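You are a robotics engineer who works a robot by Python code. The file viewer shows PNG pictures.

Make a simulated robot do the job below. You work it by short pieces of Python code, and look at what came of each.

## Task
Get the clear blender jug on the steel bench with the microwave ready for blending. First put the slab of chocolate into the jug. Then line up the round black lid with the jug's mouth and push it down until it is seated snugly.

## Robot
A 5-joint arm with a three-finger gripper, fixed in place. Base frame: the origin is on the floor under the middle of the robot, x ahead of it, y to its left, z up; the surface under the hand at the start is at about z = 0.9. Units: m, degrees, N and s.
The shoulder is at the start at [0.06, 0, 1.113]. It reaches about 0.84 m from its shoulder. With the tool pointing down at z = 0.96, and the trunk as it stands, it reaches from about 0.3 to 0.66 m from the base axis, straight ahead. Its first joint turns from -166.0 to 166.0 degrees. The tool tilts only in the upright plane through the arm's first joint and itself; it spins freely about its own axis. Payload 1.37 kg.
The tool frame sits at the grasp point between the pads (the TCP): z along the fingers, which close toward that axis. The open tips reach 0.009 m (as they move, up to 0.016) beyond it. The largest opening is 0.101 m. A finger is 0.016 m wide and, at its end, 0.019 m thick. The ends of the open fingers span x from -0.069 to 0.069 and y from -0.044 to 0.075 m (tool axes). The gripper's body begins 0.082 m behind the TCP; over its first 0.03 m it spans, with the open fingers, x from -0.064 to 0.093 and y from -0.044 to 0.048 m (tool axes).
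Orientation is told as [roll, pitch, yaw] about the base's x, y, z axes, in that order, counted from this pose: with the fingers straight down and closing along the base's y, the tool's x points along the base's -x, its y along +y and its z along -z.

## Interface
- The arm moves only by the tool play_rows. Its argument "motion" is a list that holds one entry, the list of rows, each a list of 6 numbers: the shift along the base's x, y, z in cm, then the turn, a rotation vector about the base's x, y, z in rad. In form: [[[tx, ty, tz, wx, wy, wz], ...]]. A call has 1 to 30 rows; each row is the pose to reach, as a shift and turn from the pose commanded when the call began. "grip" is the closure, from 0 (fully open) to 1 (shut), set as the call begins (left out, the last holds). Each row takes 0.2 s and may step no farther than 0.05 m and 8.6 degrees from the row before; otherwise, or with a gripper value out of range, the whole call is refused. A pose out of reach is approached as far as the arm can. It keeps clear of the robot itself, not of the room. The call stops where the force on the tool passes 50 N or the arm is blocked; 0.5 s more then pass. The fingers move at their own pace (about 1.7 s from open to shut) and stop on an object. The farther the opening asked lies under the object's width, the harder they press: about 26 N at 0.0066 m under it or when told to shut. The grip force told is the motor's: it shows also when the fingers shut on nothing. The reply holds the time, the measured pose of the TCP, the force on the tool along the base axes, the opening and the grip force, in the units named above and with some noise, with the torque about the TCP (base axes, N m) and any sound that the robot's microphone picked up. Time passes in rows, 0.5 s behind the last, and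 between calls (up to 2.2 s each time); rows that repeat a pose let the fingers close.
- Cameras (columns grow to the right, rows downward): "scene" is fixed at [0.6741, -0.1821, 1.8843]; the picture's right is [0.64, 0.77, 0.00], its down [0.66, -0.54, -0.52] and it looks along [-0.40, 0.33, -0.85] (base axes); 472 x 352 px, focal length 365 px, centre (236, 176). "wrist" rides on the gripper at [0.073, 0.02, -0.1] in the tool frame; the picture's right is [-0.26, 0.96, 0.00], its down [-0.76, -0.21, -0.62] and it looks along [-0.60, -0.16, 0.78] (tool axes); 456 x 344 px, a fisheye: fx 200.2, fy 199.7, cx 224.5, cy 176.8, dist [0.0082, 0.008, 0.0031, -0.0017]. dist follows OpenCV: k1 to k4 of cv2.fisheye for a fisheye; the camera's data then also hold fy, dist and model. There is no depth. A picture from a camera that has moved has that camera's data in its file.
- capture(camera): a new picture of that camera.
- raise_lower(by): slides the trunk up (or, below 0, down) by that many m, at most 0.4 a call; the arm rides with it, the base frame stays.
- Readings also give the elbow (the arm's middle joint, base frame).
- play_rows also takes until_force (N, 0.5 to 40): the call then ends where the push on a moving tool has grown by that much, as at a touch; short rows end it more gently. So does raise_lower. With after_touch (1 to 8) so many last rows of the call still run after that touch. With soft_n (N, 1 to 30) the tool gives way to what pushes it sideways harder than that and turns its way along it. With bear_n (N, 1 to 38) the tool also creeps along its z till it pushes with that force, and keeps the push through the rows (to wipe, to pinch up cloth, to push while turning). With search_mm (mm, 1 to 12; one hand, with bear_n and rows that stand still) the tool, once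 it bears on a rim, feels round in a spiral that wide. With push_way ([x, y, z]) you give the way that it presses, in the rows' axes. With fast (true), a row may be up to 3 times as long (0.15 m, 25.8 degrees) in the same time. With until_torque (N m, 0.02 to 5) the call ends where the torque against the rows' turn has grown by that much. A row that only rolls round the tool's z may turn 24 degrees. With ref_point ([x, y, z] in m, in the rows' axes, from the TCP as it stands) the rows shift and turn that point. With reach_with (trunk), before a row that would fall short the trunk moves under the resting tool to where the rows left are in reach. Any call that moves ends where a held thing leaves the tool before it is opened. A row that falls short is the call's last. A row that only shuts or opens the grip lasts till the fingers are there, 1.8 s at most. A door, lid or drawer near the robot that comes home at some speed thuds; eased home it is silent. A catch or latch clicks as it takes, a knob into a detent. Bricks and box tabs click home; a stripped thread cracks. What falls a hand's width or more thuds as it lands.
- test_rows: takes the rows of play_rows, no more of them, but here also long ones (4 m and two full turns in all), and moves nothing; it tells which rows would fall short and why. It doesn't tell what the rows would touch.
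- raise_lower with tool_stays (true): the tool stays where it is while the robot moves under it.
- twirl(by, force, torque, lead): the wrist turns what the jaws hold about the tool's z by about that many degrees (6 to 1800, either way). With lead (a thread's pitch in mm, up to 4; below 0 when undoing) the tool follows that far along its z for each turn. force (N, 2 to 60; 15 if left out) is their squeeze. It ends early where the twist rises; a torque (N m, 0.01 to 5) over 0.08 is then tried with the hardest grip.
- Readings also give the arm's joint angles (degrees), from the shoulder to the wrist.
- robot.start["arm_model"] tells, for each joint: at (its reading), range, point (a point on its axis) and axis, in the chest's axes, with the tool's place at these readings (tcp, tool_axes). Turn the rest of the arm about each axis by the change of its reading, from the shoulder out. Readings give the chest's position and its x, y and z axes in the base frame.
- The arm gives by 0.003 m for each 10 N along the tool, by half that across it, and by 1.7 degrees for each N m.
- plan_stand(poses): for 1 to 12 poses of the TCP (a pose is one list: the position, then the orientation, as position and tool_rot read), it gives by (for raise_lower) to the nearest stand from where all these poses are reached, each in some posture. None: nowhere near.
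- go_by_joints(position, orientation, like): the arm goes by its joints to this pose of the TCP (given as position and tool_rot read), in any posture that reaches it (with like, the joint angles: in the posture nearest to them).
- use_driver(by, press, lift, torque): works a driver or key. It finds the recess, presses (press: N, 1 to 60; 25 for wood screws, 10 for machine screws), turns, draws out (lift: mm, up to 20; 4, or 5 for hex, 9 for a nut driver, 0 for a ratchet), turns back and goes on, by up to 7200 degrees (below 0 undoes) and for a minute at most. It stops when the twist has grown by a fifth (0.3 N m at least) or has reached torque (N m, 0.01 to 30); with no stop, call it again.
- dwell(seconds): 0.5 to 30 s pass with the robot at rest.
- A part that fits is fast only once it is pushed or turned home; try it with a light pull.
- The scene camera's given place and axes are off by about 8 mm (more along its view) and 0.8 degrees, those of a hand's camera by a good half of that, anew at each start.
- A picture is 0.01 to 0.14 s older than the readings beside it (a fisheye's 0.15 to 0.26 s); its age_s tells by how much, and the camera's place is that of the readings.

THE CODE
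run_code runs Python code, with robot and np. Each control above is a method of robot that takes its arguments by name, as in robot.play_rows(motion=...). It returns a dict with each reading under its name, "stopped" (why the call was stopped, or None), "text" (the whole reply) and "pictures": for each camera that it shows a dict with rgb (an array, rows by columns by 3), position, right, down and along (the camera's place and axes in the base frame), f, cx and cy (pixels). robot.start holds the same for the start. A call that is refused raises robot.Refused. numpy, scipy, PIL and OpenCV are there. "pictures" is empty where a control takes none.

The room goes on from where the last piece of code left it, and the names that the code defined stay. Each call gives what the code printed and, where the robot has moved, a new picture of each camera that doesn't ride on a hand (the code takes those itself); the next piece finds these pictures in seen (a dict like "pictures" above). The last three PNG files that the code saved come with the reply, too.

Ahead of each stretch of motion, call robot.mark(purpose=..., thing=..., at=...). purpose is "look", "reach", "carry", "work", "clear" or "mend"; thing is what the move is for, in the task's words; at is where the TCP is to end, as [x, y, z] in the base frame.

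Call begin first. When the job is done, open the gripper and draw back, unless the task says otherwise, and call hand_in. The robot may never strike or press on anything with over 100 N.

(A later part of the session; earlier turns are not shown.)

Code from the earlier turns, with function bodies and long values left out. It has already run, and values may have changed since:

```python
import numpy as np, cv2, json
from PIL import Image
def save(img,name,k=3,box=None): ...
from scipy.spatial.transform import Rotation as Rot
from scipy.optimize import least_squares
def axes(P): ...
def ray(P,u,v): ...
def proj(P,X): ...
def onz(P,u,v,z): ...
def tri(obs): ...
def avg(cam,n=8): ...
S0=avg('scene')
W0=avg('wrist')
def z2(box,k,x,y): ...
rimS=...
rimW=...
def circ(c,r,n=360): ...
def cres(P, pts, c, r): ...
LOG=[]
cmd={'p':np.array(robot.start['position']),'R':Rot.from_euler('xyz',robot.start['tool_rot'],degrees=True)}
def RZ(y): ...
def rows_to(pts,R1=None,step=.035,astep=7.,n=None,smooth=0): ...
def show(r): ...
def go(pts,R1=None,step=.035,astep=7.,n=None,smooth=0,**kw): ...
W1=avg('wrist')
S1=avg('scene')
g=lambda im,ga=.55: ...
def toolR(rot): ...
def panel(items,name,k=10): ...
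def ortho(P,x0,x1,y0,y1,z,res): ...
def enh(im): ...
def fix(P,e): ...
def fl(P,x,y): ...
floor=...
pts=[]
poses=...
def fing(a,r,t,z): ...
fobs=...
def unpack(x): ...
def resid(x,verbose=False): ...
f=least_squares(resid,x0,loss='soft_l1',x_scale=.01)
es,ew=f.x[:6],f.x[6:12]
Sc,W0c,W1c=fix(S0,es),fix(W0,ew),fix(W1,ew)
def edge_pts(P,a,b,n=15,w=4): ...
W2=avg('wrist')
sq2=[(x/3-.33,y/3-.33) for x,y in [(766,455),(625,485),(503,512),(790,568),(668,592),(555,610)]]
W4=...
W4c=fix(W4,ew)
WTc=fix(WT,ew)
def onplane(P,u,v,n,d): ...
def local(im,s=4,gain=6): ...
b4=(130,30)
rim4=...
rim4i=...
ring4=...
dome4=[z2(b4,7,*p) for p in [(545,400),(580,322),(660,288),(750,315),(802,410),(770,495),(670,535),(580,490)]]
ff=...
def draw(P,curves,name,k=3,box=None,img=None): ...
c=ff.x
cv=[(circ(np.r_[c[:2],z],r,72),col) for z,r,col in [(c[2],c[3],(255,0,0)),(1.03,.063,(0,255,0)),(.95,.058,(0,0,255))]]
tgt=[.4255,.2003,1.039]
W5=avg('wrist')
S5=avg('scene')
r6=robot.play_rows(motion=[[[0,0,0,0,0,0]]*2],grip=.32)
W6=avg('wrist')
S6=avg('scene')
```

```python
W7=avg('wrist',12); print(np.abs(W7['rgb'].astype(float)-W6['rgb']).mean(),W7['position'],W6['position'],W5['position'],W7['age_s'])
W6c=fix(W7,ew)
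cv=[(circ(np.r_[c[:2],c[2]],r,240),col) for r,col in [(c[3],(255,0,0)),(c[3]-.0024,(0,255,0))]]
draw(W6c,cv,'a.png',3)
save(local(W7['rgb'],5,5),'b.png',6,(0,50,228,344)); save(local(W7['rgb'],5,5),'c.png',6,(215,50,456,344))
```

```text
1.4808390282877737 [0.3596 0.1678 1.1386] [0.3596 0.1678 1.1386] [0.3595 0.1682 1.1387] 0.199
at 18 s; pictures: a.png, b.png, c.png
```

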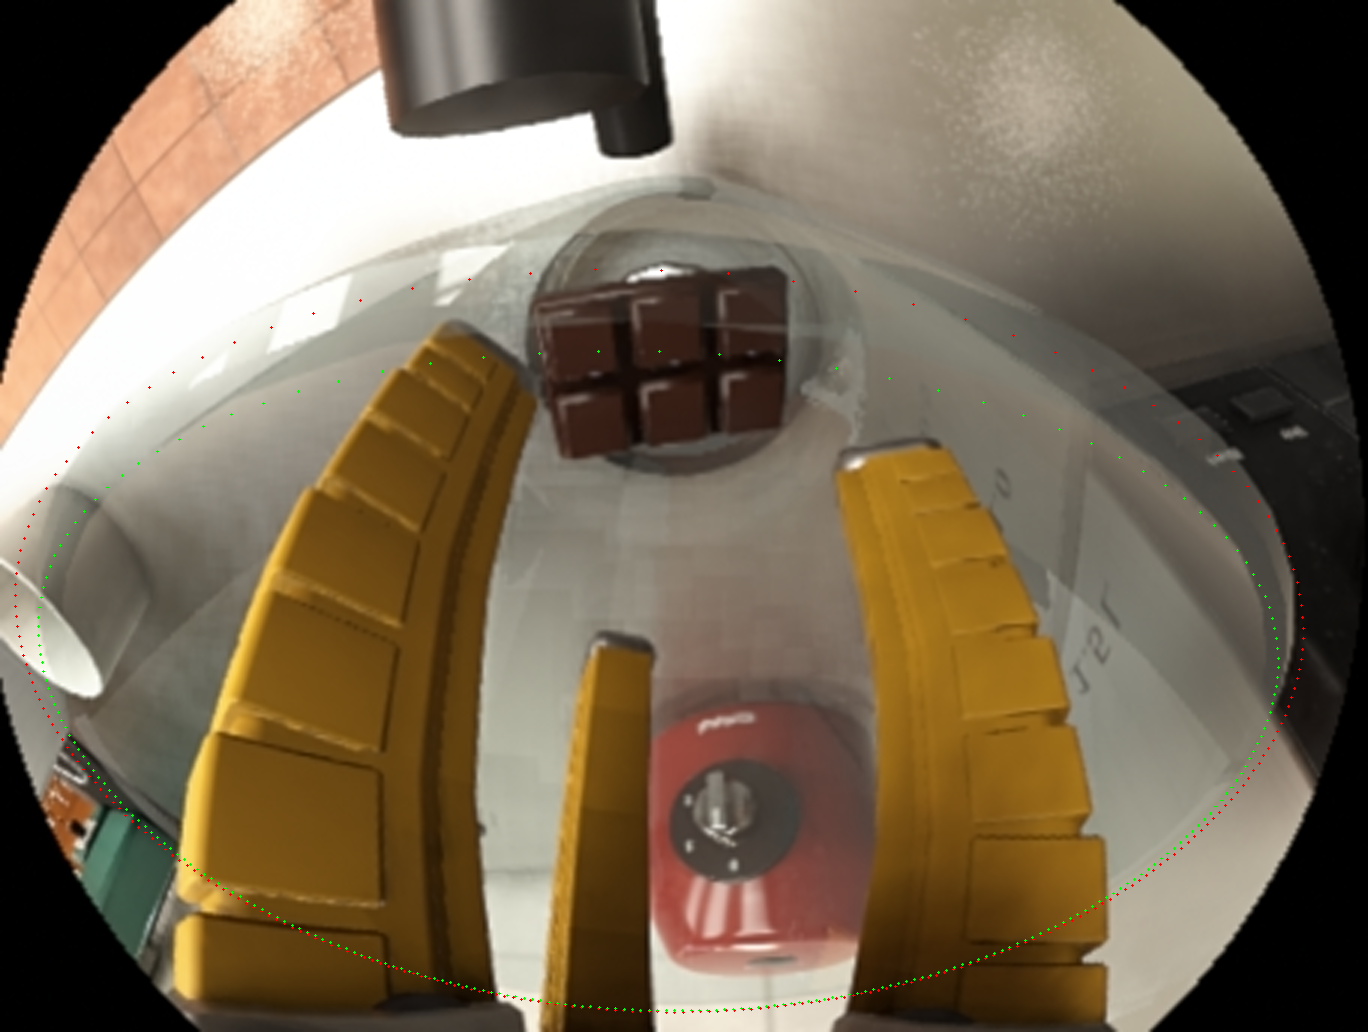

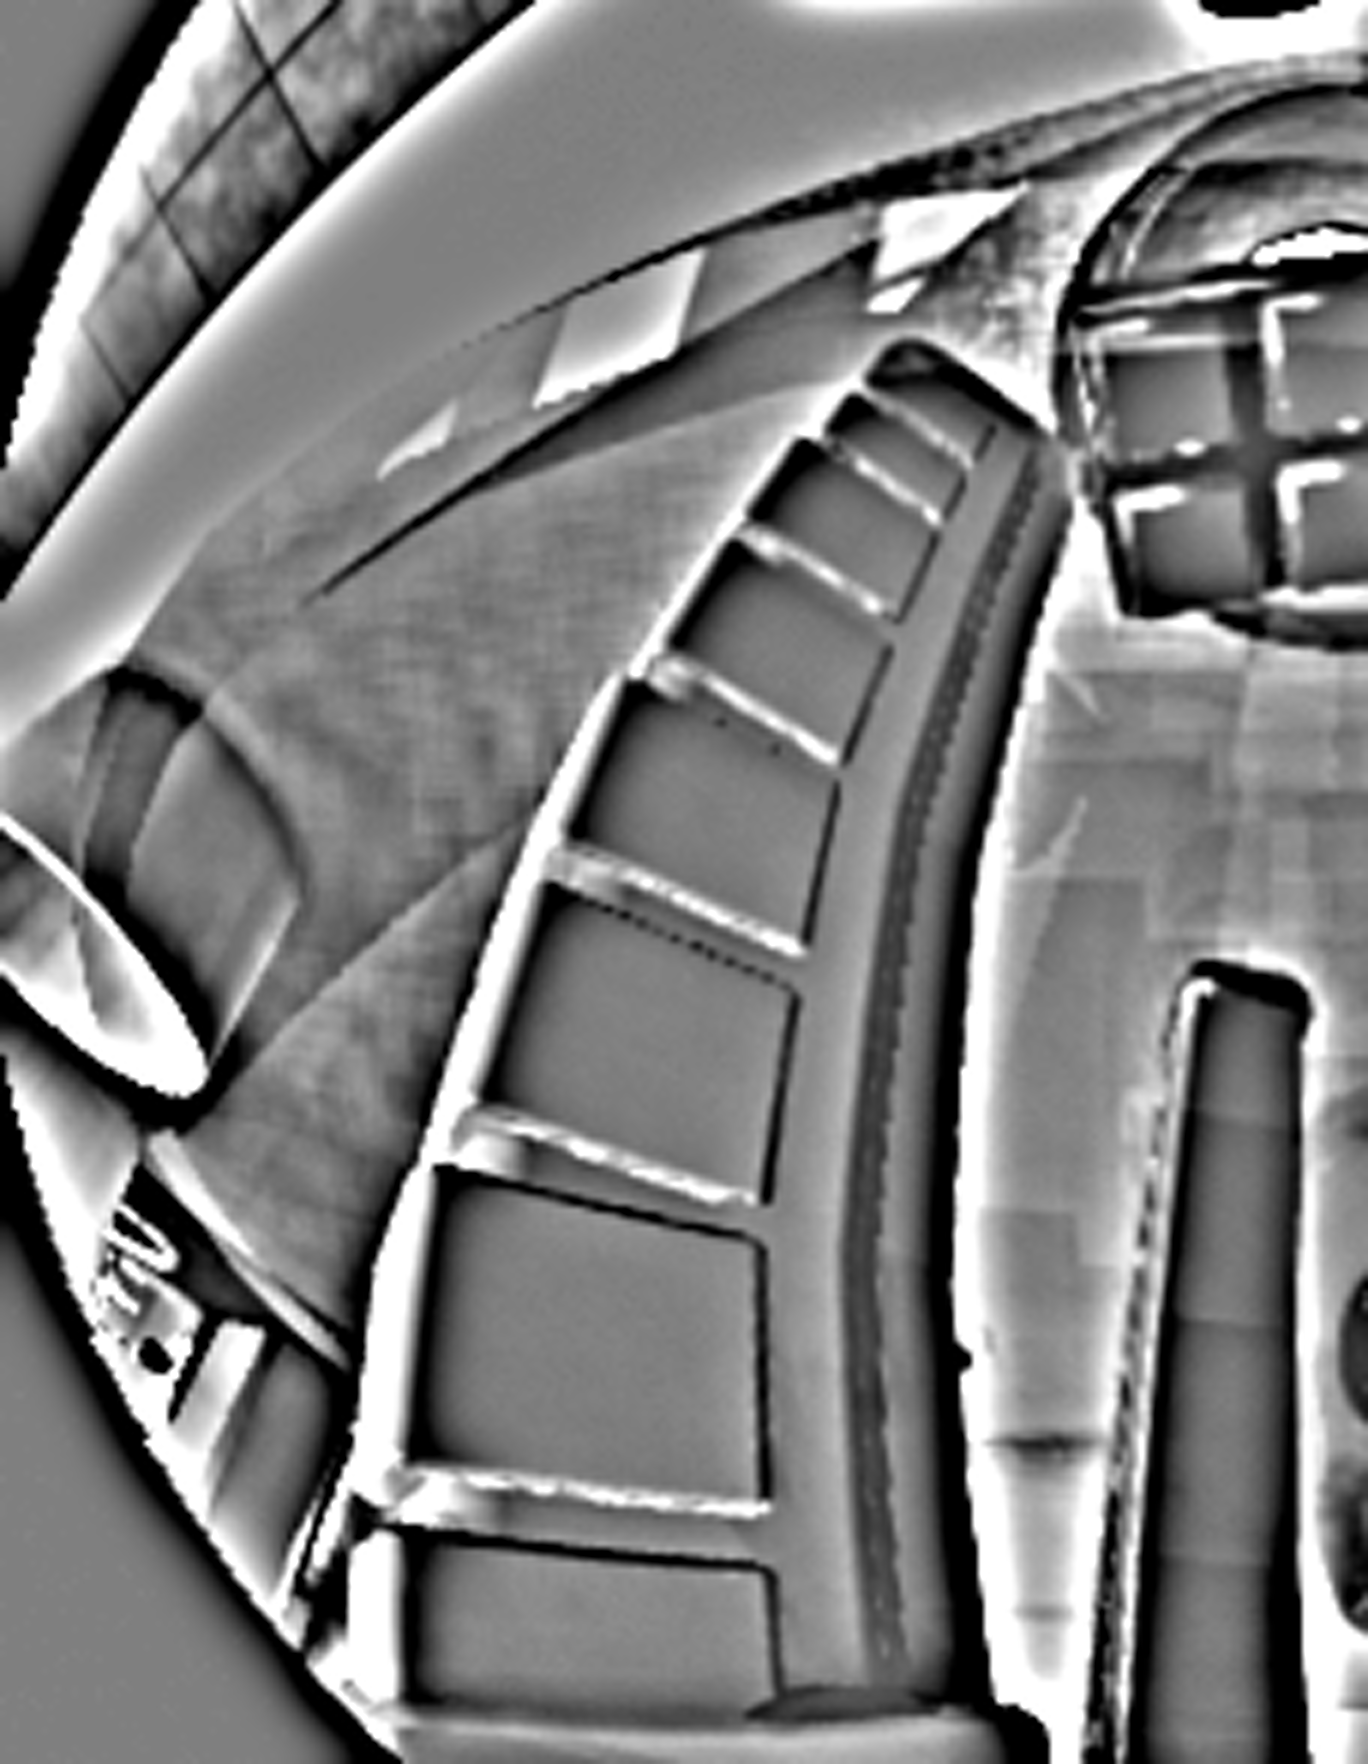

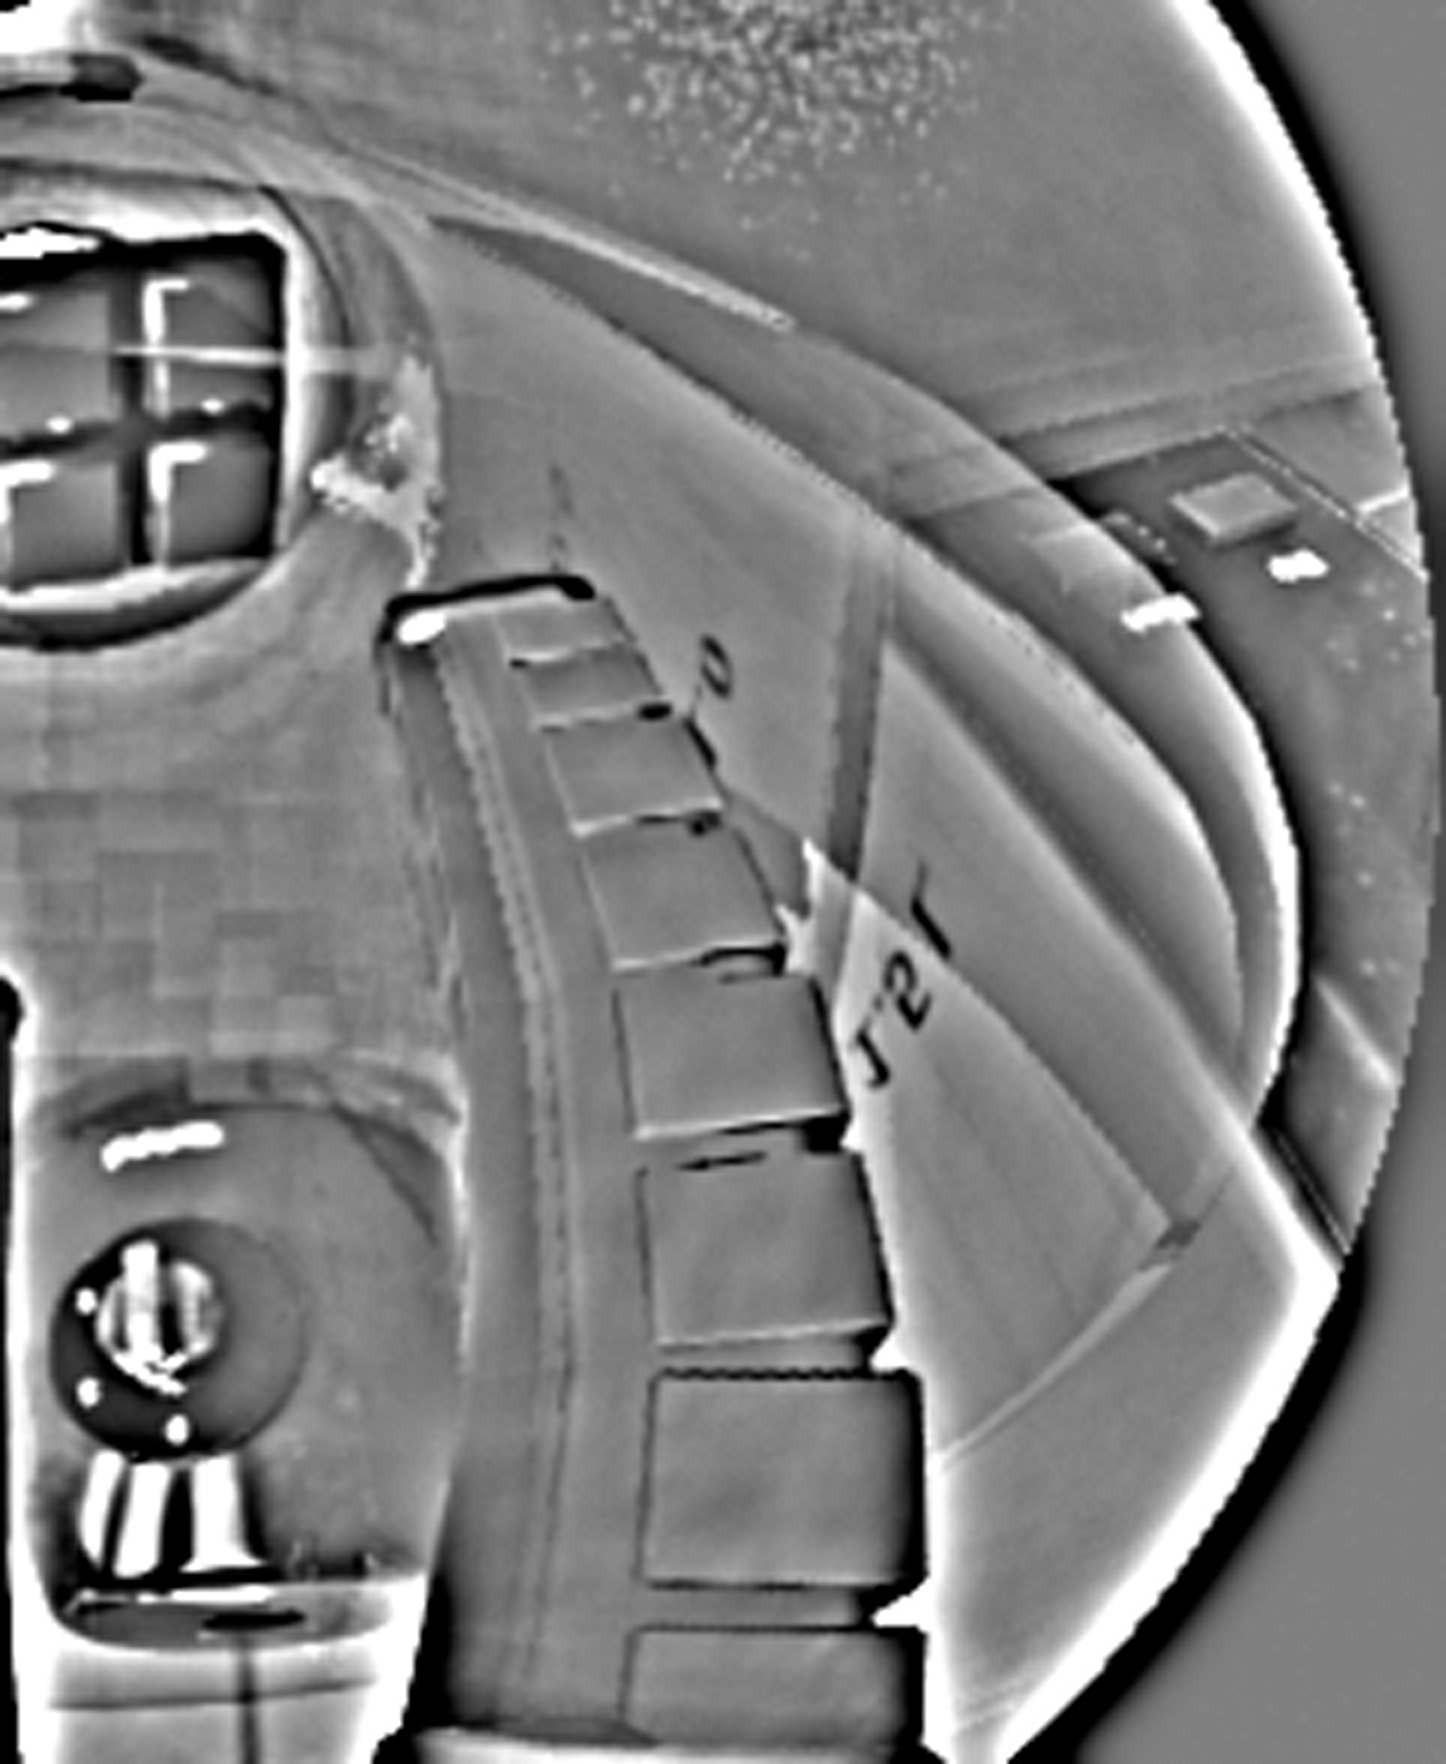

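```python
bL=(0,50); bR=(215,50)
ribC=[z2(bL,6,*p) for p in [(775,1572),(770,1505),(765,1242),(768,1203),(798,992),(807,955),(838,783),(843,763),(890,647),(900,620)]]
ribA=[z2(bR,6,*p) for p in [(635,1632),(640,1583),(655,1373),(657,1345),(640,1168),(637,1137),(615,990),(615,968),(580,850),(577,835)]]
crB=[(z2(bL,6,*a),z2(bL,6,*b)) for a,b in [((1188,1113),(1299,1128)),((1167,1315),(1298,1325)),((1145,1557),(1301,1562))]]
rim7=[z2(bL,6,*p) for p in [(105,690),(82,780),(73,870),(88,990),(145,1135),(200,555),(400,385),(560,295),(700,238)]]+[z2(bR,6,*p) for p in [(1000,440),(1100,525),(1200,635),(1265,740),(1298,870),(1290,1020),(1250,1130),(1180,1245),(1060,1370),(945,1470),(60,1703),(370,1680)]]
rim7i=[z2(bL,6,*p) for p in [(190,725),(145,810),(127,890),(800,385),(1100,345)]]+[z2(bR,6,*p) for p in [(900,525),(1050,645),(1180,785),(1232,920),(1240,1030),(1200,1150),(130,348),(370,362)]]
V={'S':S0,'W0':W0,'W1':W1,'W2':W2,'W4':W4,'W7':W7}
lagdir={'W1':np.array([-.42,.15,.89]),'W2':np.array([0,0,1.]),'W4':np.array([.44,-.89,.1])}
# nominal camera in tool frame, from the W7 pose
Rt7=toolR(r6['tool_rot']); WT=dict(W7); WT['position']=Rt7.T@(W7['position']-r6['position'])
for k in ('right','down','along'): WT[k]=Rt7.T@W7[k]
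print('cam in tool',WT['position'])
pts2=[list(o) for o in pts]
for o,p in zip(pts2[:6],sq2): o.append(('W2',p,1.5))
t3=lambda x,y:(x/3-.33,y/3-.33)
pts2[13].append(('W4',t3(1203,240),1.5))
pts2.append([('S',t3(1240,706),.7),('W0',t3(1098,521),1.),('W4',t3(764,789),.7),('W7',t3(772,960),1.)])
pts2.append([('W0',t3(1085,136),1.),('W4',t3(1078,337),.7),('W7',t3(1225,456),1.)])
pts2.append([('W0',t3(1220,139),1.),('W4',t3(1286,463),.7)])
X0=np.array([tri([(V[v],*p) for v,p,_ in o])[0] for o in pts2]); nP=len(pts2)
def unpack(x):
    o={};i=0
    for k,n in (('es',6),('ew',6),('gd',4),('fg',5),('jg',5),('lag',3),('hw',2),('ring',2),('rib',20),('cr',6),('X',3*nP)): o[k]=x[i:i+n]; i+=n
    o['X']=o['X'].reshape(-1,3); return o
def cams(o):
    C={k:fix(P,o['es'] if k=='S' else o['ew']) for k,P in V.items()}
    for k,l in zip(lagdir,o['lag']): C[k]['position']=C[k]['position']+l*lagdir[k]
    return C
def resid(x,verbose=False):
    o=unpack(x); es,ew,gd,fg,jg,X=o['es'],o['ew'],o['gd'],o['fg'],o['jg'],o['X']; C=cams(o); T=fix(WT,ew)
    R=[es[:3]/[.006,.006,.012],es[3:]/.012,ew[:3]/[.004,.004,.008],ew[3:]/.008,(o['lag']-.002)/.002,(o['hw']-.008)/.0007]
    e1=np.array([np.cos(gd[2]),np.sin(gd[2])]); e2=np.array([e1[1],-e1[0]])
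    R.append(np.concatenate([(proj(C[v],np.r_[gd[:2]+gd[3]*(i*e1+j*e2),0])[0]-p)/.5 for v,p,(i,j) in floor]))
    R.append(np.concatenate([(proj(C[v],Xk)[0]-p)/sg for oo,Xk in zip(pts2,X) for v,p,sg in oo]))
    R.append((X[:6,2]-X[:6,2].mean())/.0005)
    rr=[]
    for v,q,a,io,t,p in fobs:
        Y=fing(a,fg[0] if io=='i' else fg[2],t*fg[4],fg[1] if io=='i' else fg[3])
        rr.append((proj(T,Y) if v=='W1' else proj(C[v],poses[q][0]+poses[q][1]@Y))[0]-p)
    R.append(np.concatenate(rr)/1.2)
    R.append((fg-[.057,.009,.075,.003,.008])/[.01,.003,.01,.006,.001])
    rb=o['rib'].reshape(-1,2)
    R.append(np.concatenate([np.r_[proj(T,fing(-30,r,o['hw'][0],z))[0]-pc,proj(T,fing(90,r,-o['hw'][0],z))[0]-pa] for (r,z),pc,pa in zip(rb,ribC,ribA)])/.7)
    R.append(np.concatenate([np.r_[proj(T,fing(210,r,o['hw'][1],z))[0]-a,proj(T,fing(210,r,-o['hw'][1],z))[0]-b] for (r,z),(a,b) in zip(o['cr'].reshape(-1,2),crB)])/.7)
    R.append(np.r_[cres(C['S'],rimS,jg[:3],jg[3]),cres(C['W0'],rimW,jg[:3],jg[3]),cres(C['W4'],rim4,jg[:3],jg[3]),cres(C['W4'],rim4i,jg[:3],jg[4])]/.8)
    R.append(np.r_[cres(C['W7'],rim7,jg[:3],jg[3]),cres(C['W7'],rim7i,jg[:3],jg[4])]/2.)
    R.append(cres(C['W4'],ring4,np.r_[jg[:2],o['ring'][0]],o['ring'][1])/.7)
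    if verbose:
        for r in R: print(np.round(r,1))
    return np.concatenate(R)
rib0=np.array([onplane(WTc,*p,np.array([1.,0,0]),.008)[1:] for p in ribA])
x0=np.r_[es,ew,f.x[12:21],c[:4],c[3]-.0024,.002,.002,.002,.008,.008,.93,.052,rib0.ravel(),.034,-.01,.031,-.035,.028,-.06,X0.ravel()]
f2=least_squares(resid,x0,loss='soft_l1',x_scale=.01); resid(f2.x,True); O=unpack(f2.x)
sd=unpack(np.sqrt(np.diag(np.linalg.inv(f2.jac.T@f2.jac))))
for k in ('es','ew','gd','fg','jg','lag','hw','ring'): print(k,O[k],sd[k])
print(O['X'])
```

```text
cam in tool [ 0.0724  0.019  -0.099 ]
[ 0.6 -0.5 -0. ]
[ 1.3 -0.1  0.3]
[ 1.1 -1.6  1. ]
[ 0.6 -0.9 -0.7]
[-0.8 -0.3 -1.4]
[ 0.1 -2.5]
[-0.2 -0.6  0.4 -0.6 -0.  -0.7  0.1 -0.2 -0.5  0.3  0.1  1.5 -0.3  2.6
  0.7  1.1  0.  -1.   0.3 -0.8 -0.   0.9 -0.3  0.9  0.6  0.4 -0.6  1.6
  2.6 -0.2 -0.6  0.7 -0.4 -0.7  0.3 -0.2 -0.8 -0.8]
[-0.5  0.3 -0.1 -0.   0.1  0.3  0.7 -0.5 -0.8  0.7  1.6 -0.9 -0.3 -0.3
  0.2 -0.3  0.   0.3  1.6  0.1 -0.6 -0.8 -0.5  0.2 -0.2 -0.4  1.1  1.
 -0.3  0.9  0.5 -0.2 -0.1 -0.2  0.3  0.2 -0.2  0.4  0.4 -0.1  0.1 -0.
  0.2  0.6 -0.6 -0.3  0.   0.3 -0.7  0.6  0.4 -0.2 -0.   0.   0.  -0.
  0.2 -0.1 -0.1  0.   0.3 -0.2 -0.2  0.1  0.4 -0.4 -0.3  0.2  0.3 -0.
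 -0.3 -0.1  0.7 -0.  -0.7 -0.2  0.5  0.1 -0.1  0.4  0.3 -0.6 -0.   0.
  0.   0.  -0.  -0.2 -0.2  0.   0.3 -0.1 -0.3 -0.2 -0.6 -0.6  0.6  0.7
  0.7  0.6 -0.  -0.3 -0.  -0.  -0.1 -0.2 -0.   0.1]
[ 0.1  0.  -0.2  0.2  0.1 -0.2]
[ 1.7 -0.2 -0.3 -0.4  0.8  0.  -0.5  0.3  0.1 -0.   0.2  0.   0.7  0.1
 -0.2 -0.1  0.3  0.3 -0.1 -0.2 -0.1  0.  -0.2  0.2 -0.  -0.1  0.3  0.4]
[ 0.5 -0.9  0.5 -0.7 -0.3]
[-0.3  0.3 -0.3 -0.5 -0.1  0.7 -0.  -1.   0.   0.1  0.1 -0.1 -0.3  0.4
 -0.3 -0.5  0.2 -0.1  0.2  0.2 -0.1 -0.1 -0.2  0.1  0.5  0.2  0.6 -0.1
  0.2 -0.3  0.1  0.4  0.2 -0.8 -0.1  1.  -0.7  0.4 -0.4 -0.5]
[-0.4 -0.5  0.1  0.5 -0.2 -1.1  0.   1.   0.4 -1.3 -0.2  1.5]
[ 0.3 -0.3 -0.4 -0.8 -0.  -0.4  0.3 -0.3 -0.   0.3  0.3  0.3 -0.9 -0.1
  0.7 -0.6 -1.4 -0.7 -0.8 -1.  -0.4 -0.3 -0.   0.3  0.  -0.9 -2.5 -3.2
 -0.   0.8  0.6  0.4 -0.3 -0.7 -1.  -0.9 -0.2 -0.1  0.4  0.5 -0.2 -0.7
 -0.3 -0.4 -0.1  0.5  0.5  1.5 -0.   0.9  0.4 -0.  -0.3 -0.3  0.7  0.5
 -0.1  0.4  0.2  0.5  1. ]
[ 0.4 -0.2 -0.2 -0.3  0.1 -0.4 -0.1  0.6  1.   0.3 -0.   0.   0.4  0.2
  0.2 -0.  -0.  -0.5  2.1 -0.1  0.2 -0.3 -0.1 -0.3 -0.1 -0.3  1.  -0.5
 -0.3 -0.6 -0.2 -1.2 -0.7  0.4]
[-0.1 -0.9  0.1  0.1  0.3  0.2  0.  -0.3 -0.3  0.9  0.1 -0.1]
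es [ 0.0035 -0.0031 -0.0003  0.0161 -0.0007  0.0042] [0.0019 0.003  0.0042 0.0026 0.0024 0.0024]
ew [ 0.0043 -0.0062  0.0082  0.0048 -0.0075 -0.0053] [0.0002 0.0021 0.0028 0.0011 0.0016 0.0017]
gd [ 0.3532 -0.1407 -0.7849  0.3014] [0.0023 0.002  0.003  0.0011]
fg [ 0.0621  0.0063  0.0803 -0.0013  0.0077] [0.0009 0.0034 0.0008 0.0035 0.0004]
jg [0.4245 0.1997 1.1095 0.0691 0.0663] [0.0007 0.0004 0.0035 0.0003 0.0003]
lag [ 0.0004  0.0015 -0.0008] [0.0016 0.0011 0.0003]
hw [0.0081 0.0063] [0.0006 0.0002]
ring [0.9289 0.0516] [0.0046 0.0006]
[[ 0.5019  0.0117  0.9197]
 [ 0.5112 -0.0131  0.9197]
 [ 0.5203 -0.0372  0.9196]
 [ 0.5278  0.0216  0.9198]
 [ 0.5372 -0.0027  0.9197]
 [ 0.5463 -0.0272  0.9196]
 [ 0.7837  0.0525  0.9223]
 [ 0.8011  0.0705  0.9234]
 [ 0.8457  0.0259  0.924 ]
 [ 0.823   0.0087  0.9255]
 [ 0.9386  0.1657  0.9235]
 [ 0.2883  0.0958  0.8025]
 [ 0.4051 -0.0186  0.7999]
 [ 0.2382  0.4485  0.9636]
 [ 0.3584  0.1608  1.0856]
 [ 0.6099  0.3152  0.9908]
 [ 0.6769  0.3818  1.0546]
 [ 0.3409  0.4002  0.9746]
 [ 0.3254  0.4164  1.1125]]
at 18 s; pictures: none, as the robot has not moved
```

```python
es,ew=O['es'],O['ew']; S1c=fix(S1,es); J=O['jg'][:3].copy()
bl=(238,95)
lidtop=[z2(bl,16,*p) for p in [(88,350),(125,230),(230,135),(330,100),(430,93),(560,120),(680,195),(750,290),(768,370)]]
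lidbot=[z2(bl,16,*p) for p in [(130,480),(240,572),(350,615),(450,627),(560,605),(670,545),(745,450)]]
knob=[z2(bl,16,*p) for p in [(315,290),(335,245),(400,205),(455,203),(520,240),(552,300),(530,352),(450,382),(375,365),(330,325)]]
for z in (.915,.92,.925,.93):
    ff=least_squares(lambda p:np.r_[cres(S1c,lidtop,np.r_[p[:2],z],p[2]),cres(S1c,lidbot,np.r_[p[:2],z-.005],p[2])],[.09,.43,.07]); 
    fk=least_squares(lambda p:cres(S1c,knob,np.r_[ff.x[:2],p[0]],p[1]),[.94,.025]); print(z,ff.x,round(ff.cost,2),'knob',fk.x,round(fk.cost,2))
print('mw handle',O['X'][13],[onz(S1c,*t3(925,288),z) for z in (1.12,1.15)])
```

```text
0.915 [0.0707 0.4521 0.0744] 0.23 knob [0.9318 0.0255] 0.34
0.92 [0.0738 0.4488 0.074 ] 0.23 knob [0.9367 0.0254] 0.34
0.925 [0.0769 0.4456 0.0736] 0.23 knob [0.9416 0.0253] 0.34
0.93 [0.08   0.4424 0.0732] 0.23 knob [0.9465 0.0251] 0.34
mw handle [0.2382 0.4485 0.9636] [array([0.2221, 0.4684, 1.12  ]), array([0.2399, 0.4431, 1.15  ])]
at 18 s; pictures: none, as the robot has not moved
```

```python
p=cmd['p']
wp=[[p[0],p[1],1.12],[p[0],p[1],1.185],[.33,.235,1.18],[.20,.315,1.13],[.085,.43,1.06],[.076,.446,.995]]
def rows_path(wp,yaw1,u0=0.,u1=1.,step=.035,smooth=3,ease=.75):
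    p0=cmd['p']; P=np.vstack([p0,wp])
    for _ in range(smooth):
        Q=[P[0]]
        for i in range(len(P)-1):
            a,b=P[i],P[i+1]
            if i>0: Q.append(.75*a+.25*b)
            if i<len(P)-2: Q.append(.25*a+.75*b)
        Q.append(P[-1]); P=np.array(Q)
    s=np.r_[0,np.cumsum(np.linalg.norm(np.diff(P,axis=0),axis=1))]; L=s[-1]
    n=min(30,int(np.ceil(1.35*L/step))); t=np.arange(1,n+1)/n; u=(1-ease)*t+ease*(.5-.5*np.cos(np.pi*t))
    X=np.array([np.interp(u*L,s,P[:,i]) for i in range(3)]).T
    rv=(RZ(yaw1)*cmd['R'].inv()).as_rotvec(); w=np.clip((u-u0)/(u1-u0),0,1)
    return np.c_[(X-p0)*100,np.outer(w,rv)],X
def play(rows,**kw):
    r=robot.play_rows(motion=[np.round(rows,5).tolist()],**kw); LOG.append(r); print(r['text'])
    if r['stopped']: cmd['p']=np.array(r['position']); cmd['R']=Rot.from_euler('xyz',r['tool_rot'],degrees=True)
    else: cmd['p']=cmd['p']+np.array(rows[-1][:3])/100; cmd['R']=Rot.from_rotvec(rows[-1][3:])*cmd['R']
    return r
rows,X=rows_path(wp,100,.17,.95)
print(np.c_[X,np.hypot(*(X[:,:2]-J[:2]).T),np.hypot(*(X[:,:2]-[.238,.449]).T),np.degrees(rows[:,5])]); t=robot.test_rows(motion=[rows.tolist()])['text']; print(t)
```

```text
[[ 0.4255  0.2003  1.0471  0.0011  0.3115  0.    ]
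 [ 0.4255  0.2003  1.059   0.0011  0.3115  0.    ]
 [ 0.4255  0.2003  1.0744  0.0011  0.3115  0.    ]
 [ 0.4255  0.2003  1.0933  0.0011  0.3115  0.    ]
 [ 0.4255  0.2003  1.1154  0.0011  0.3115  0.    ]
 [ 0.4255  0.2003  1.1406  0.0011  0.3115  0.    ]
 [ 0.4219  0.2016  1.1677  0.0032  0.3083  2.7666]
 [ 0.3979  0.2103  1.1817  0.0286  0.2873  6.4665]
 [ 0.3678  0.2214  1.1818  0.0607  0.262  10.4102]
 [ 0.3372  0.2349  1.177   0.0941  0.2359 14.5476]
 [ 0.3069  0.2506  1.1693  0.1281  0.2101 18.8255]
 [ 0.2772  0.2676  1.1596  0.1622  0.1856 23.1887]
 [ 0.2483  0.2857  1.1484  0.1961  0.1637 27.5805]
 [ 0.2207  0.3049  1.1364  0.2293  0.1451 31.9437]
 [ 0.1949  0.3249  1.1241  0.2615  0.1314 36.2216]
 [ 0.1711  0.3454  1.1115  0.2923  0.1233 40.359 ]
 [ 0.1494  0.3656  1.0992  0.3213  0.1217 44.3027]
 [ 0.1299  0.3852  1.0869  0.3482  0.1256 48.0026]
 [ 0.1125  0.4028  1.0741  0.3723  0.1337 51.4126]
 [ 0.0979  0.4179  1.0603  0.3927  0.1435 54.4909]
 [ 0.0872  0.4297  1.045   0.4082  0.152  57.2012]
 [ 0.0814  0.437   1.0288  0.4172  0.1571 59.5128]
 [ 0.0787  0.4413  1.0142  0.4218  0.1595 60.    ]
 [ 0.0771  0.4441  1.0028  0.4247  0.161  60.    ]
 [ 0.076   0.446   0.995   0.4267  0.162  60.    ]]
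every row is in reach
at 18 s; pictures: scene
```

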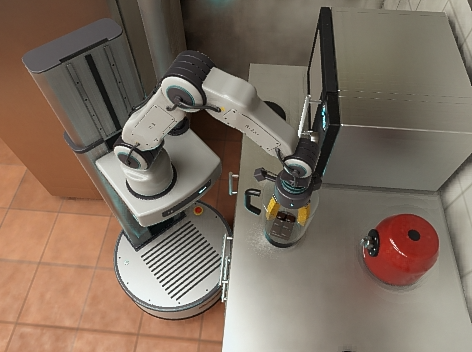

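```python
robot.mark(purpose='reach',thing='round black lid',at=[.076,.446,.94])
r8=play(rows)
W8=avg('wrist'); S8=avg('scene'); save(g(W8['rgb'],.7),'w.png',3); save(S8['rgb'],'s.png',7,(220,120,350,260))
```

```text
clock: 24.5
position: [0.0793, 0.4448, 0.9949]
tool_rot: [-0.2, 0.0, 99.9]
ft_force: [-0.8, -0.2, 0.3]
wrist_torque: [0.01, -0.03, 0.01]
opening: 0.0669
grasp_force: 2.4
joint angles: [-87.5, 34.1, 0.0, 96.0, 0.0, 49.8, -12.4]
elbow: [0.0688, 0.2192, 1.3735]
joints allow a turn about the tool's z of: [180.0, -160.0]
trunk travel left (down, up): [-0.512, 0.078]
chest position: [-0.0007, 0.0023, 1.1133]
chest axes: [[1.0, 0.0, 0.001], [0.0, 1.0, -0.0019], [-0.001, 0.0019, 1.0]]
at 25 s; pictures: scene, w.png, s.png
```

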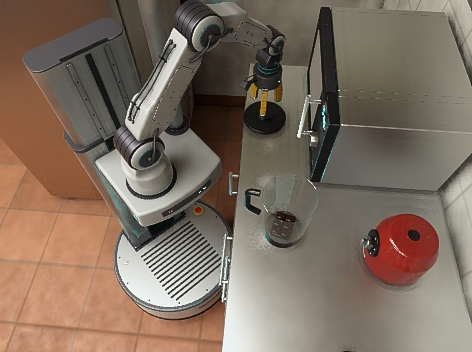

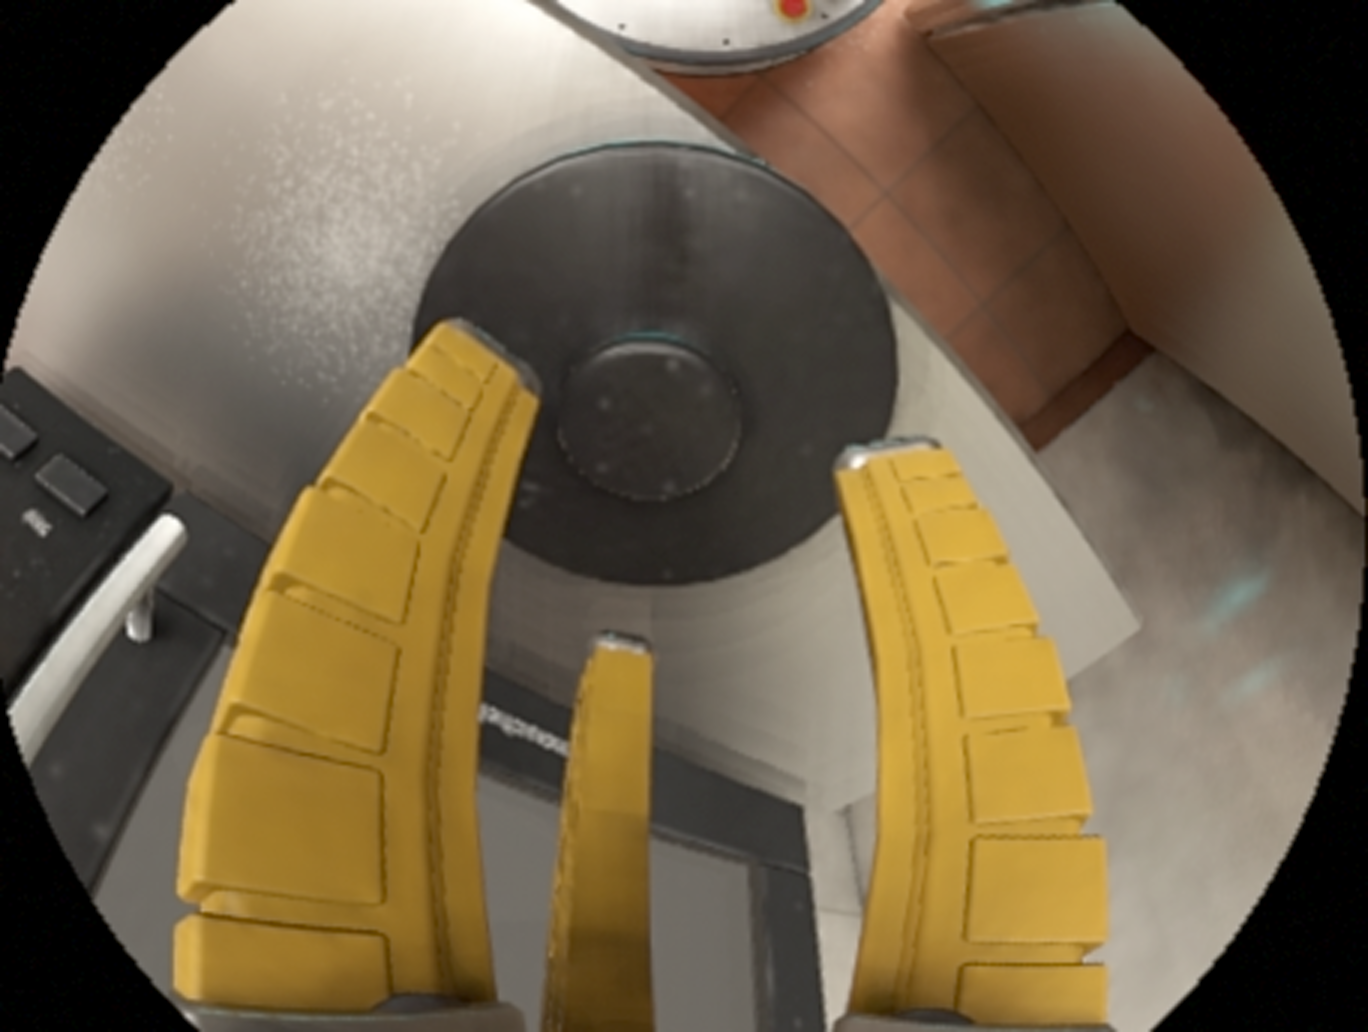

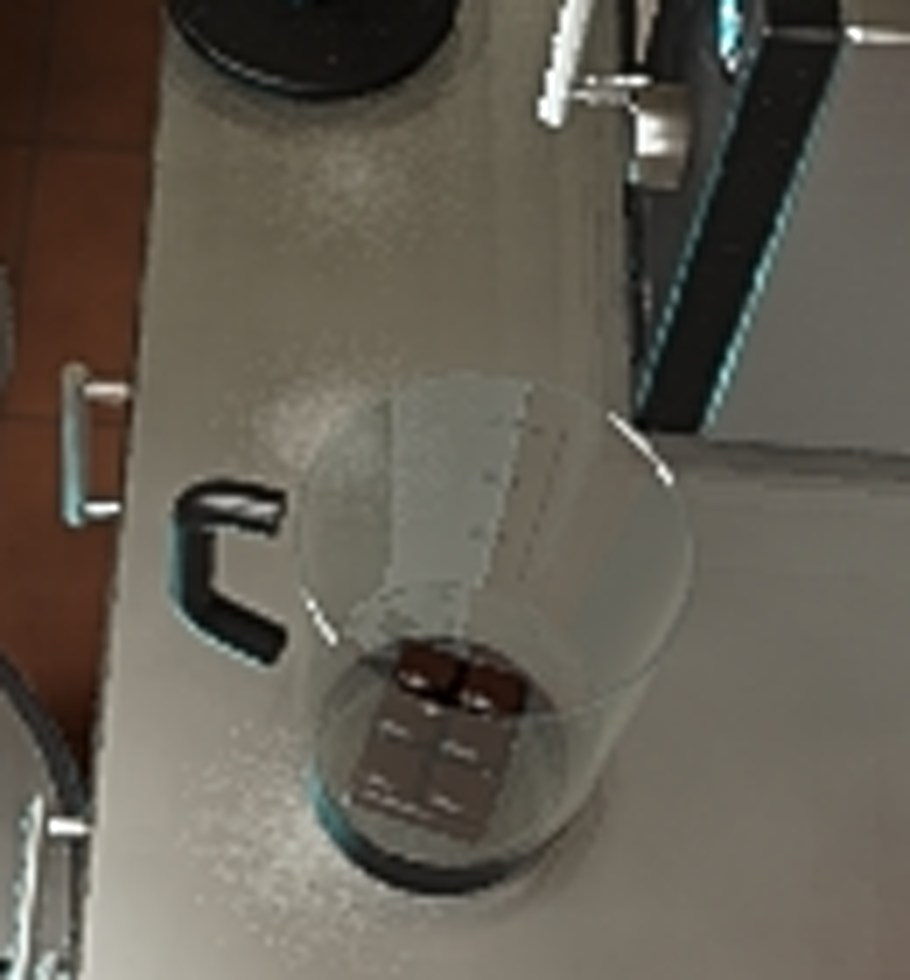

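```python
W8c=fix(W8,ew)
def circ_edge(P,c,r,angs,w=4,sign=0):
    from scipy.ndimage import map_coordinates as mc
    gr=P['rgb'].astype(np.float32).mean(2); out=[]; s=np.arange(-w,w,.1)
    for a in np.radians(angs):
        d=np.array([np.cos(a),np.sin(a),0]); t=np.array([-d[1],d[0],0])
        q0,q1,q2=proj(P,[c+r*d,c+r*d+t*.001,c+r*d*1.02]); tt=(q1-q0)/np.linalg.norm(q1-q0); nn=np.array([-tt[1],tt[0]]); nn*=np.sign(nn@(q2-q0))
        q=q0+np.outer(s,nn); v=np.mean([mc(gr,[q[:,1]+k*tt[1],q[:,0]+k*tt[0]],order=3) for k in (-1,0,1)],0); gm=np.gradient(v)
        out.append(q[np.argmax(np.abs(gm) if sign==0 else gm*sign)])
    return np.array(out)
lid8=[t3(*p) for p in [(414,335),(440,250),(490,195),(560,157),(660,141),(750,157),(820,205),(875,275),(897,360),(890,425),(820,528),(750,570),(660,586),(570,572),(515,543)]]
knob8=[t3(*p) for p in [(558,425),(572,380),(610,350),(650,342),(700,355),(732,385),(742,425),(725,470),(690,493),(650,500),(600,487),(570,458)]]
ff=least_squares(lambda p:np.r_[cres(S1c,lidtop,p[:3],p[3])/.5,cres(S1c,lidbot,p[:3]-[0,0,.004],p[3])/.5,cres(W8c,lid8,p[:3],p[3])/.5,cres(W8c,knob8,np.r_[p[:2],p[4]],p[5])/.5,cres(S1c,knob,np.r_[p[:2],p[4]],p[5])/.5],[.076,.446,.925,.073,.94,.025],x_scale=.01)
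print(ff.x,ff.fun.round(1))
for z in (.92,.925,.93):
    f3=least_squares(lambda p:np.r_[cres(W8c,lid8,np.r_[p[:2],z],p[2]),cres(W8c,knob8,np.r_[p[:2],p[3]],p[4])],[.076,.446,.073,.94,.025],x_scale=.01); print(z,f3.x,f3.cost)
L=ff.x
draw(W8c,[(circ(L[:3],L[3],90),(255,0,0)),(circ(np.r_[L[:2],L[4]],L[5],40),(0,255,0)),(circ(L[:3],L[5],40),(0,150,255))],'a.png',7,(130,40,310,205),g(W8['rgb'],.55))
print('mw handle',tri([(W8c,*t3(168,525)),(fix(W0,ew),*t3(1113,18))]))
```

```text
[0.082  0.4431 0.9297 0.0714 0.9459 0.0238] [ 2.   1.8  2.1  1.9  1.6  1.   0.1  0.   0.4  1.6  0.9  1.1  1.3  0.5
 -0.3 -0.4 -1.   1.9  1.1 -0.2 -0.6  1.1 -2.1 -1.8 -1.6 -0.7 -0.9  0.5
  0.5  1.  -0.4  0.3 -0.9 -1.1 -0.6  0.2  1.1  0.7  0.8 -0.7 -1.1 -0.5
 -0.5  1.6  1.4  1.6  1.5  0.3  0.2  0.4  0.2  0.1  0.6]
0.92 [0.083  0.4477 0.0758 0.937  0.0253] 3.273872407793444
0.925 [0.0825 0.4454 0.0735 0.9415 0.0245] 3.2738724077936667
0.93 [0.082  0.443  0.0712 0.946  0.0237] 3.2738724077934105
mw handle (array([0.2374, 0.4437, 0.9694]), [array([0. , 0.7]), array([-0.2, -0. ])])
at 25 s; pictures: a.png
```

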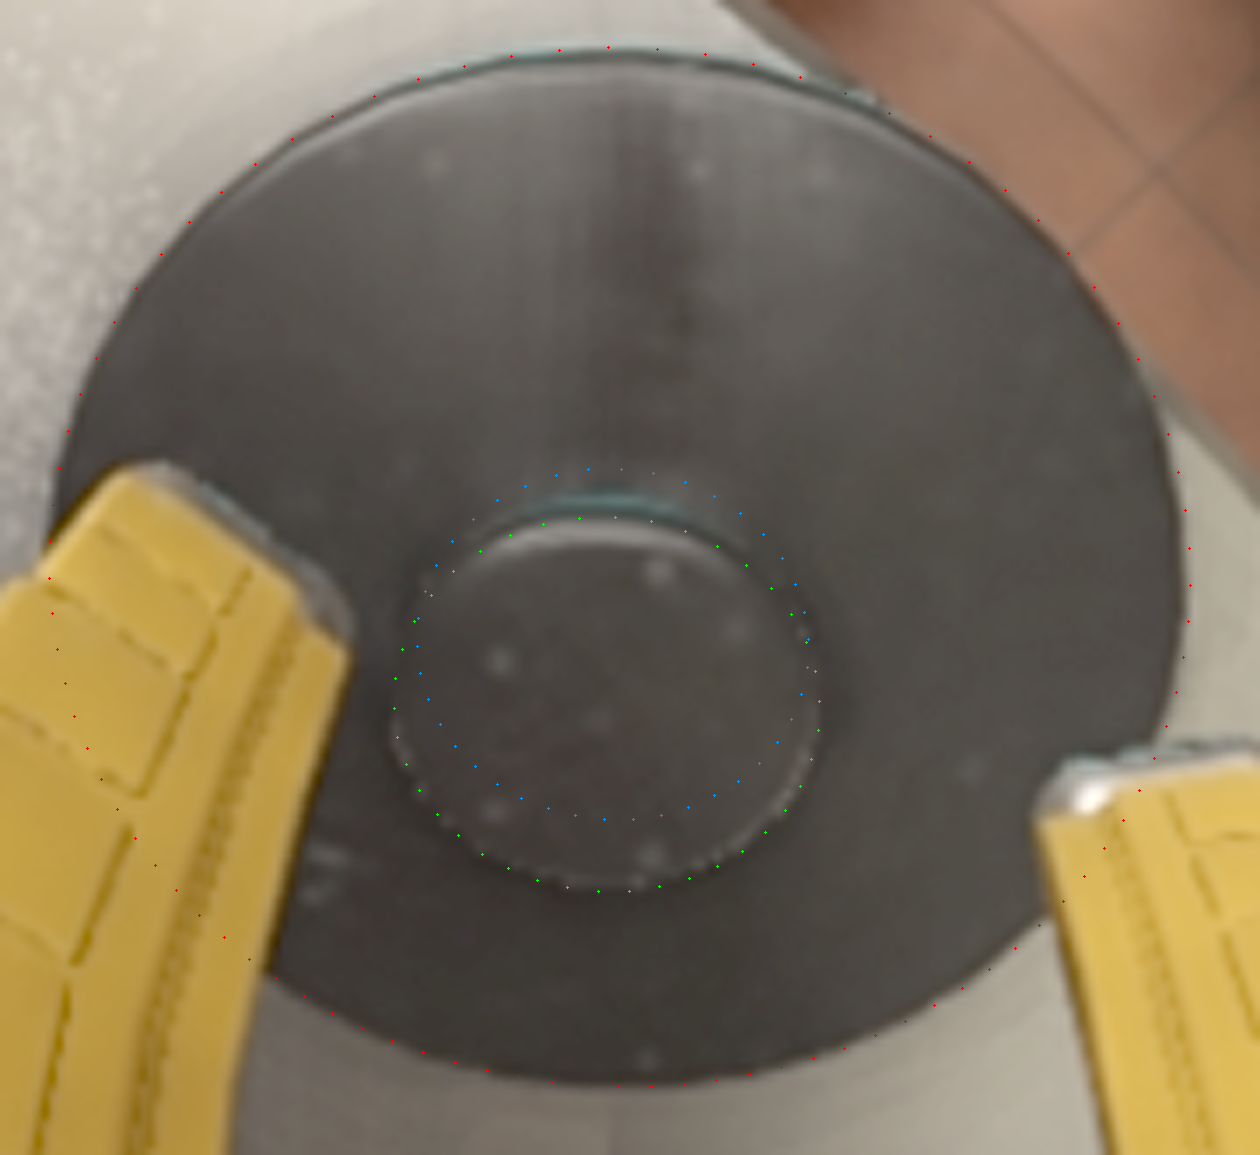

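```python
tgt=[.0815,.4442,.9425]
robot.mark(purpose='reach',thing='round black lid',at=tgt)
p=cmd['p']; u=np.array([.09,.18,.27,.36,.45,.54,.63,.72,.8,.87,.92,.96,.985,1.])
d=(np.array(tgt)-p)*100
rows=np.c_[np.outer(np.minimum(1,u*2),d[:2]),u*d[2],np.zeros((len(u),3))]
r9=play(rows,until_force=4)
W9=avg('wrist'); W9c=fix(W9,ew)
cv=[(circ(np.r_[.0822,.444,.9277],.0722,90),(255,0,0)),(circ(np.r_[.0822,.444,.944],.024,40),(0,255,0))]
draw(W9c,cv,'a.png',3,None,g(W9['rgb'],.6))
```

```text
clock: 27.8
position: [0.0832, 0.4424, 0.9423]
tool_rot: [-0.2, 0.0, 99.9]
ft_force: [0.5, -0.7, 0.3]
wrist_torque: [-0.01, -0.03, 0.01]
opening: 0.0669
grasp_force: 2.3
joint angles: [-86.8, 39.4, 0.0, 99.1, 0.0, 41.4, -13.0]
elbow: [0.0733, 0.239, 1.3535]
joints allow a turn about the tool's z of: [180.0, -150.0]
trunk travel left (down, up): [-0.512, 0.078]
chest position: [-0.0007, 0.0024, 1.1133]
chest axes: [[1.0, 0.0, 0.001], [0.0, 1.0, -0.002], [-0.001, 0.002, 1.0]]
at 28 s; pictures: scene, a.png
```

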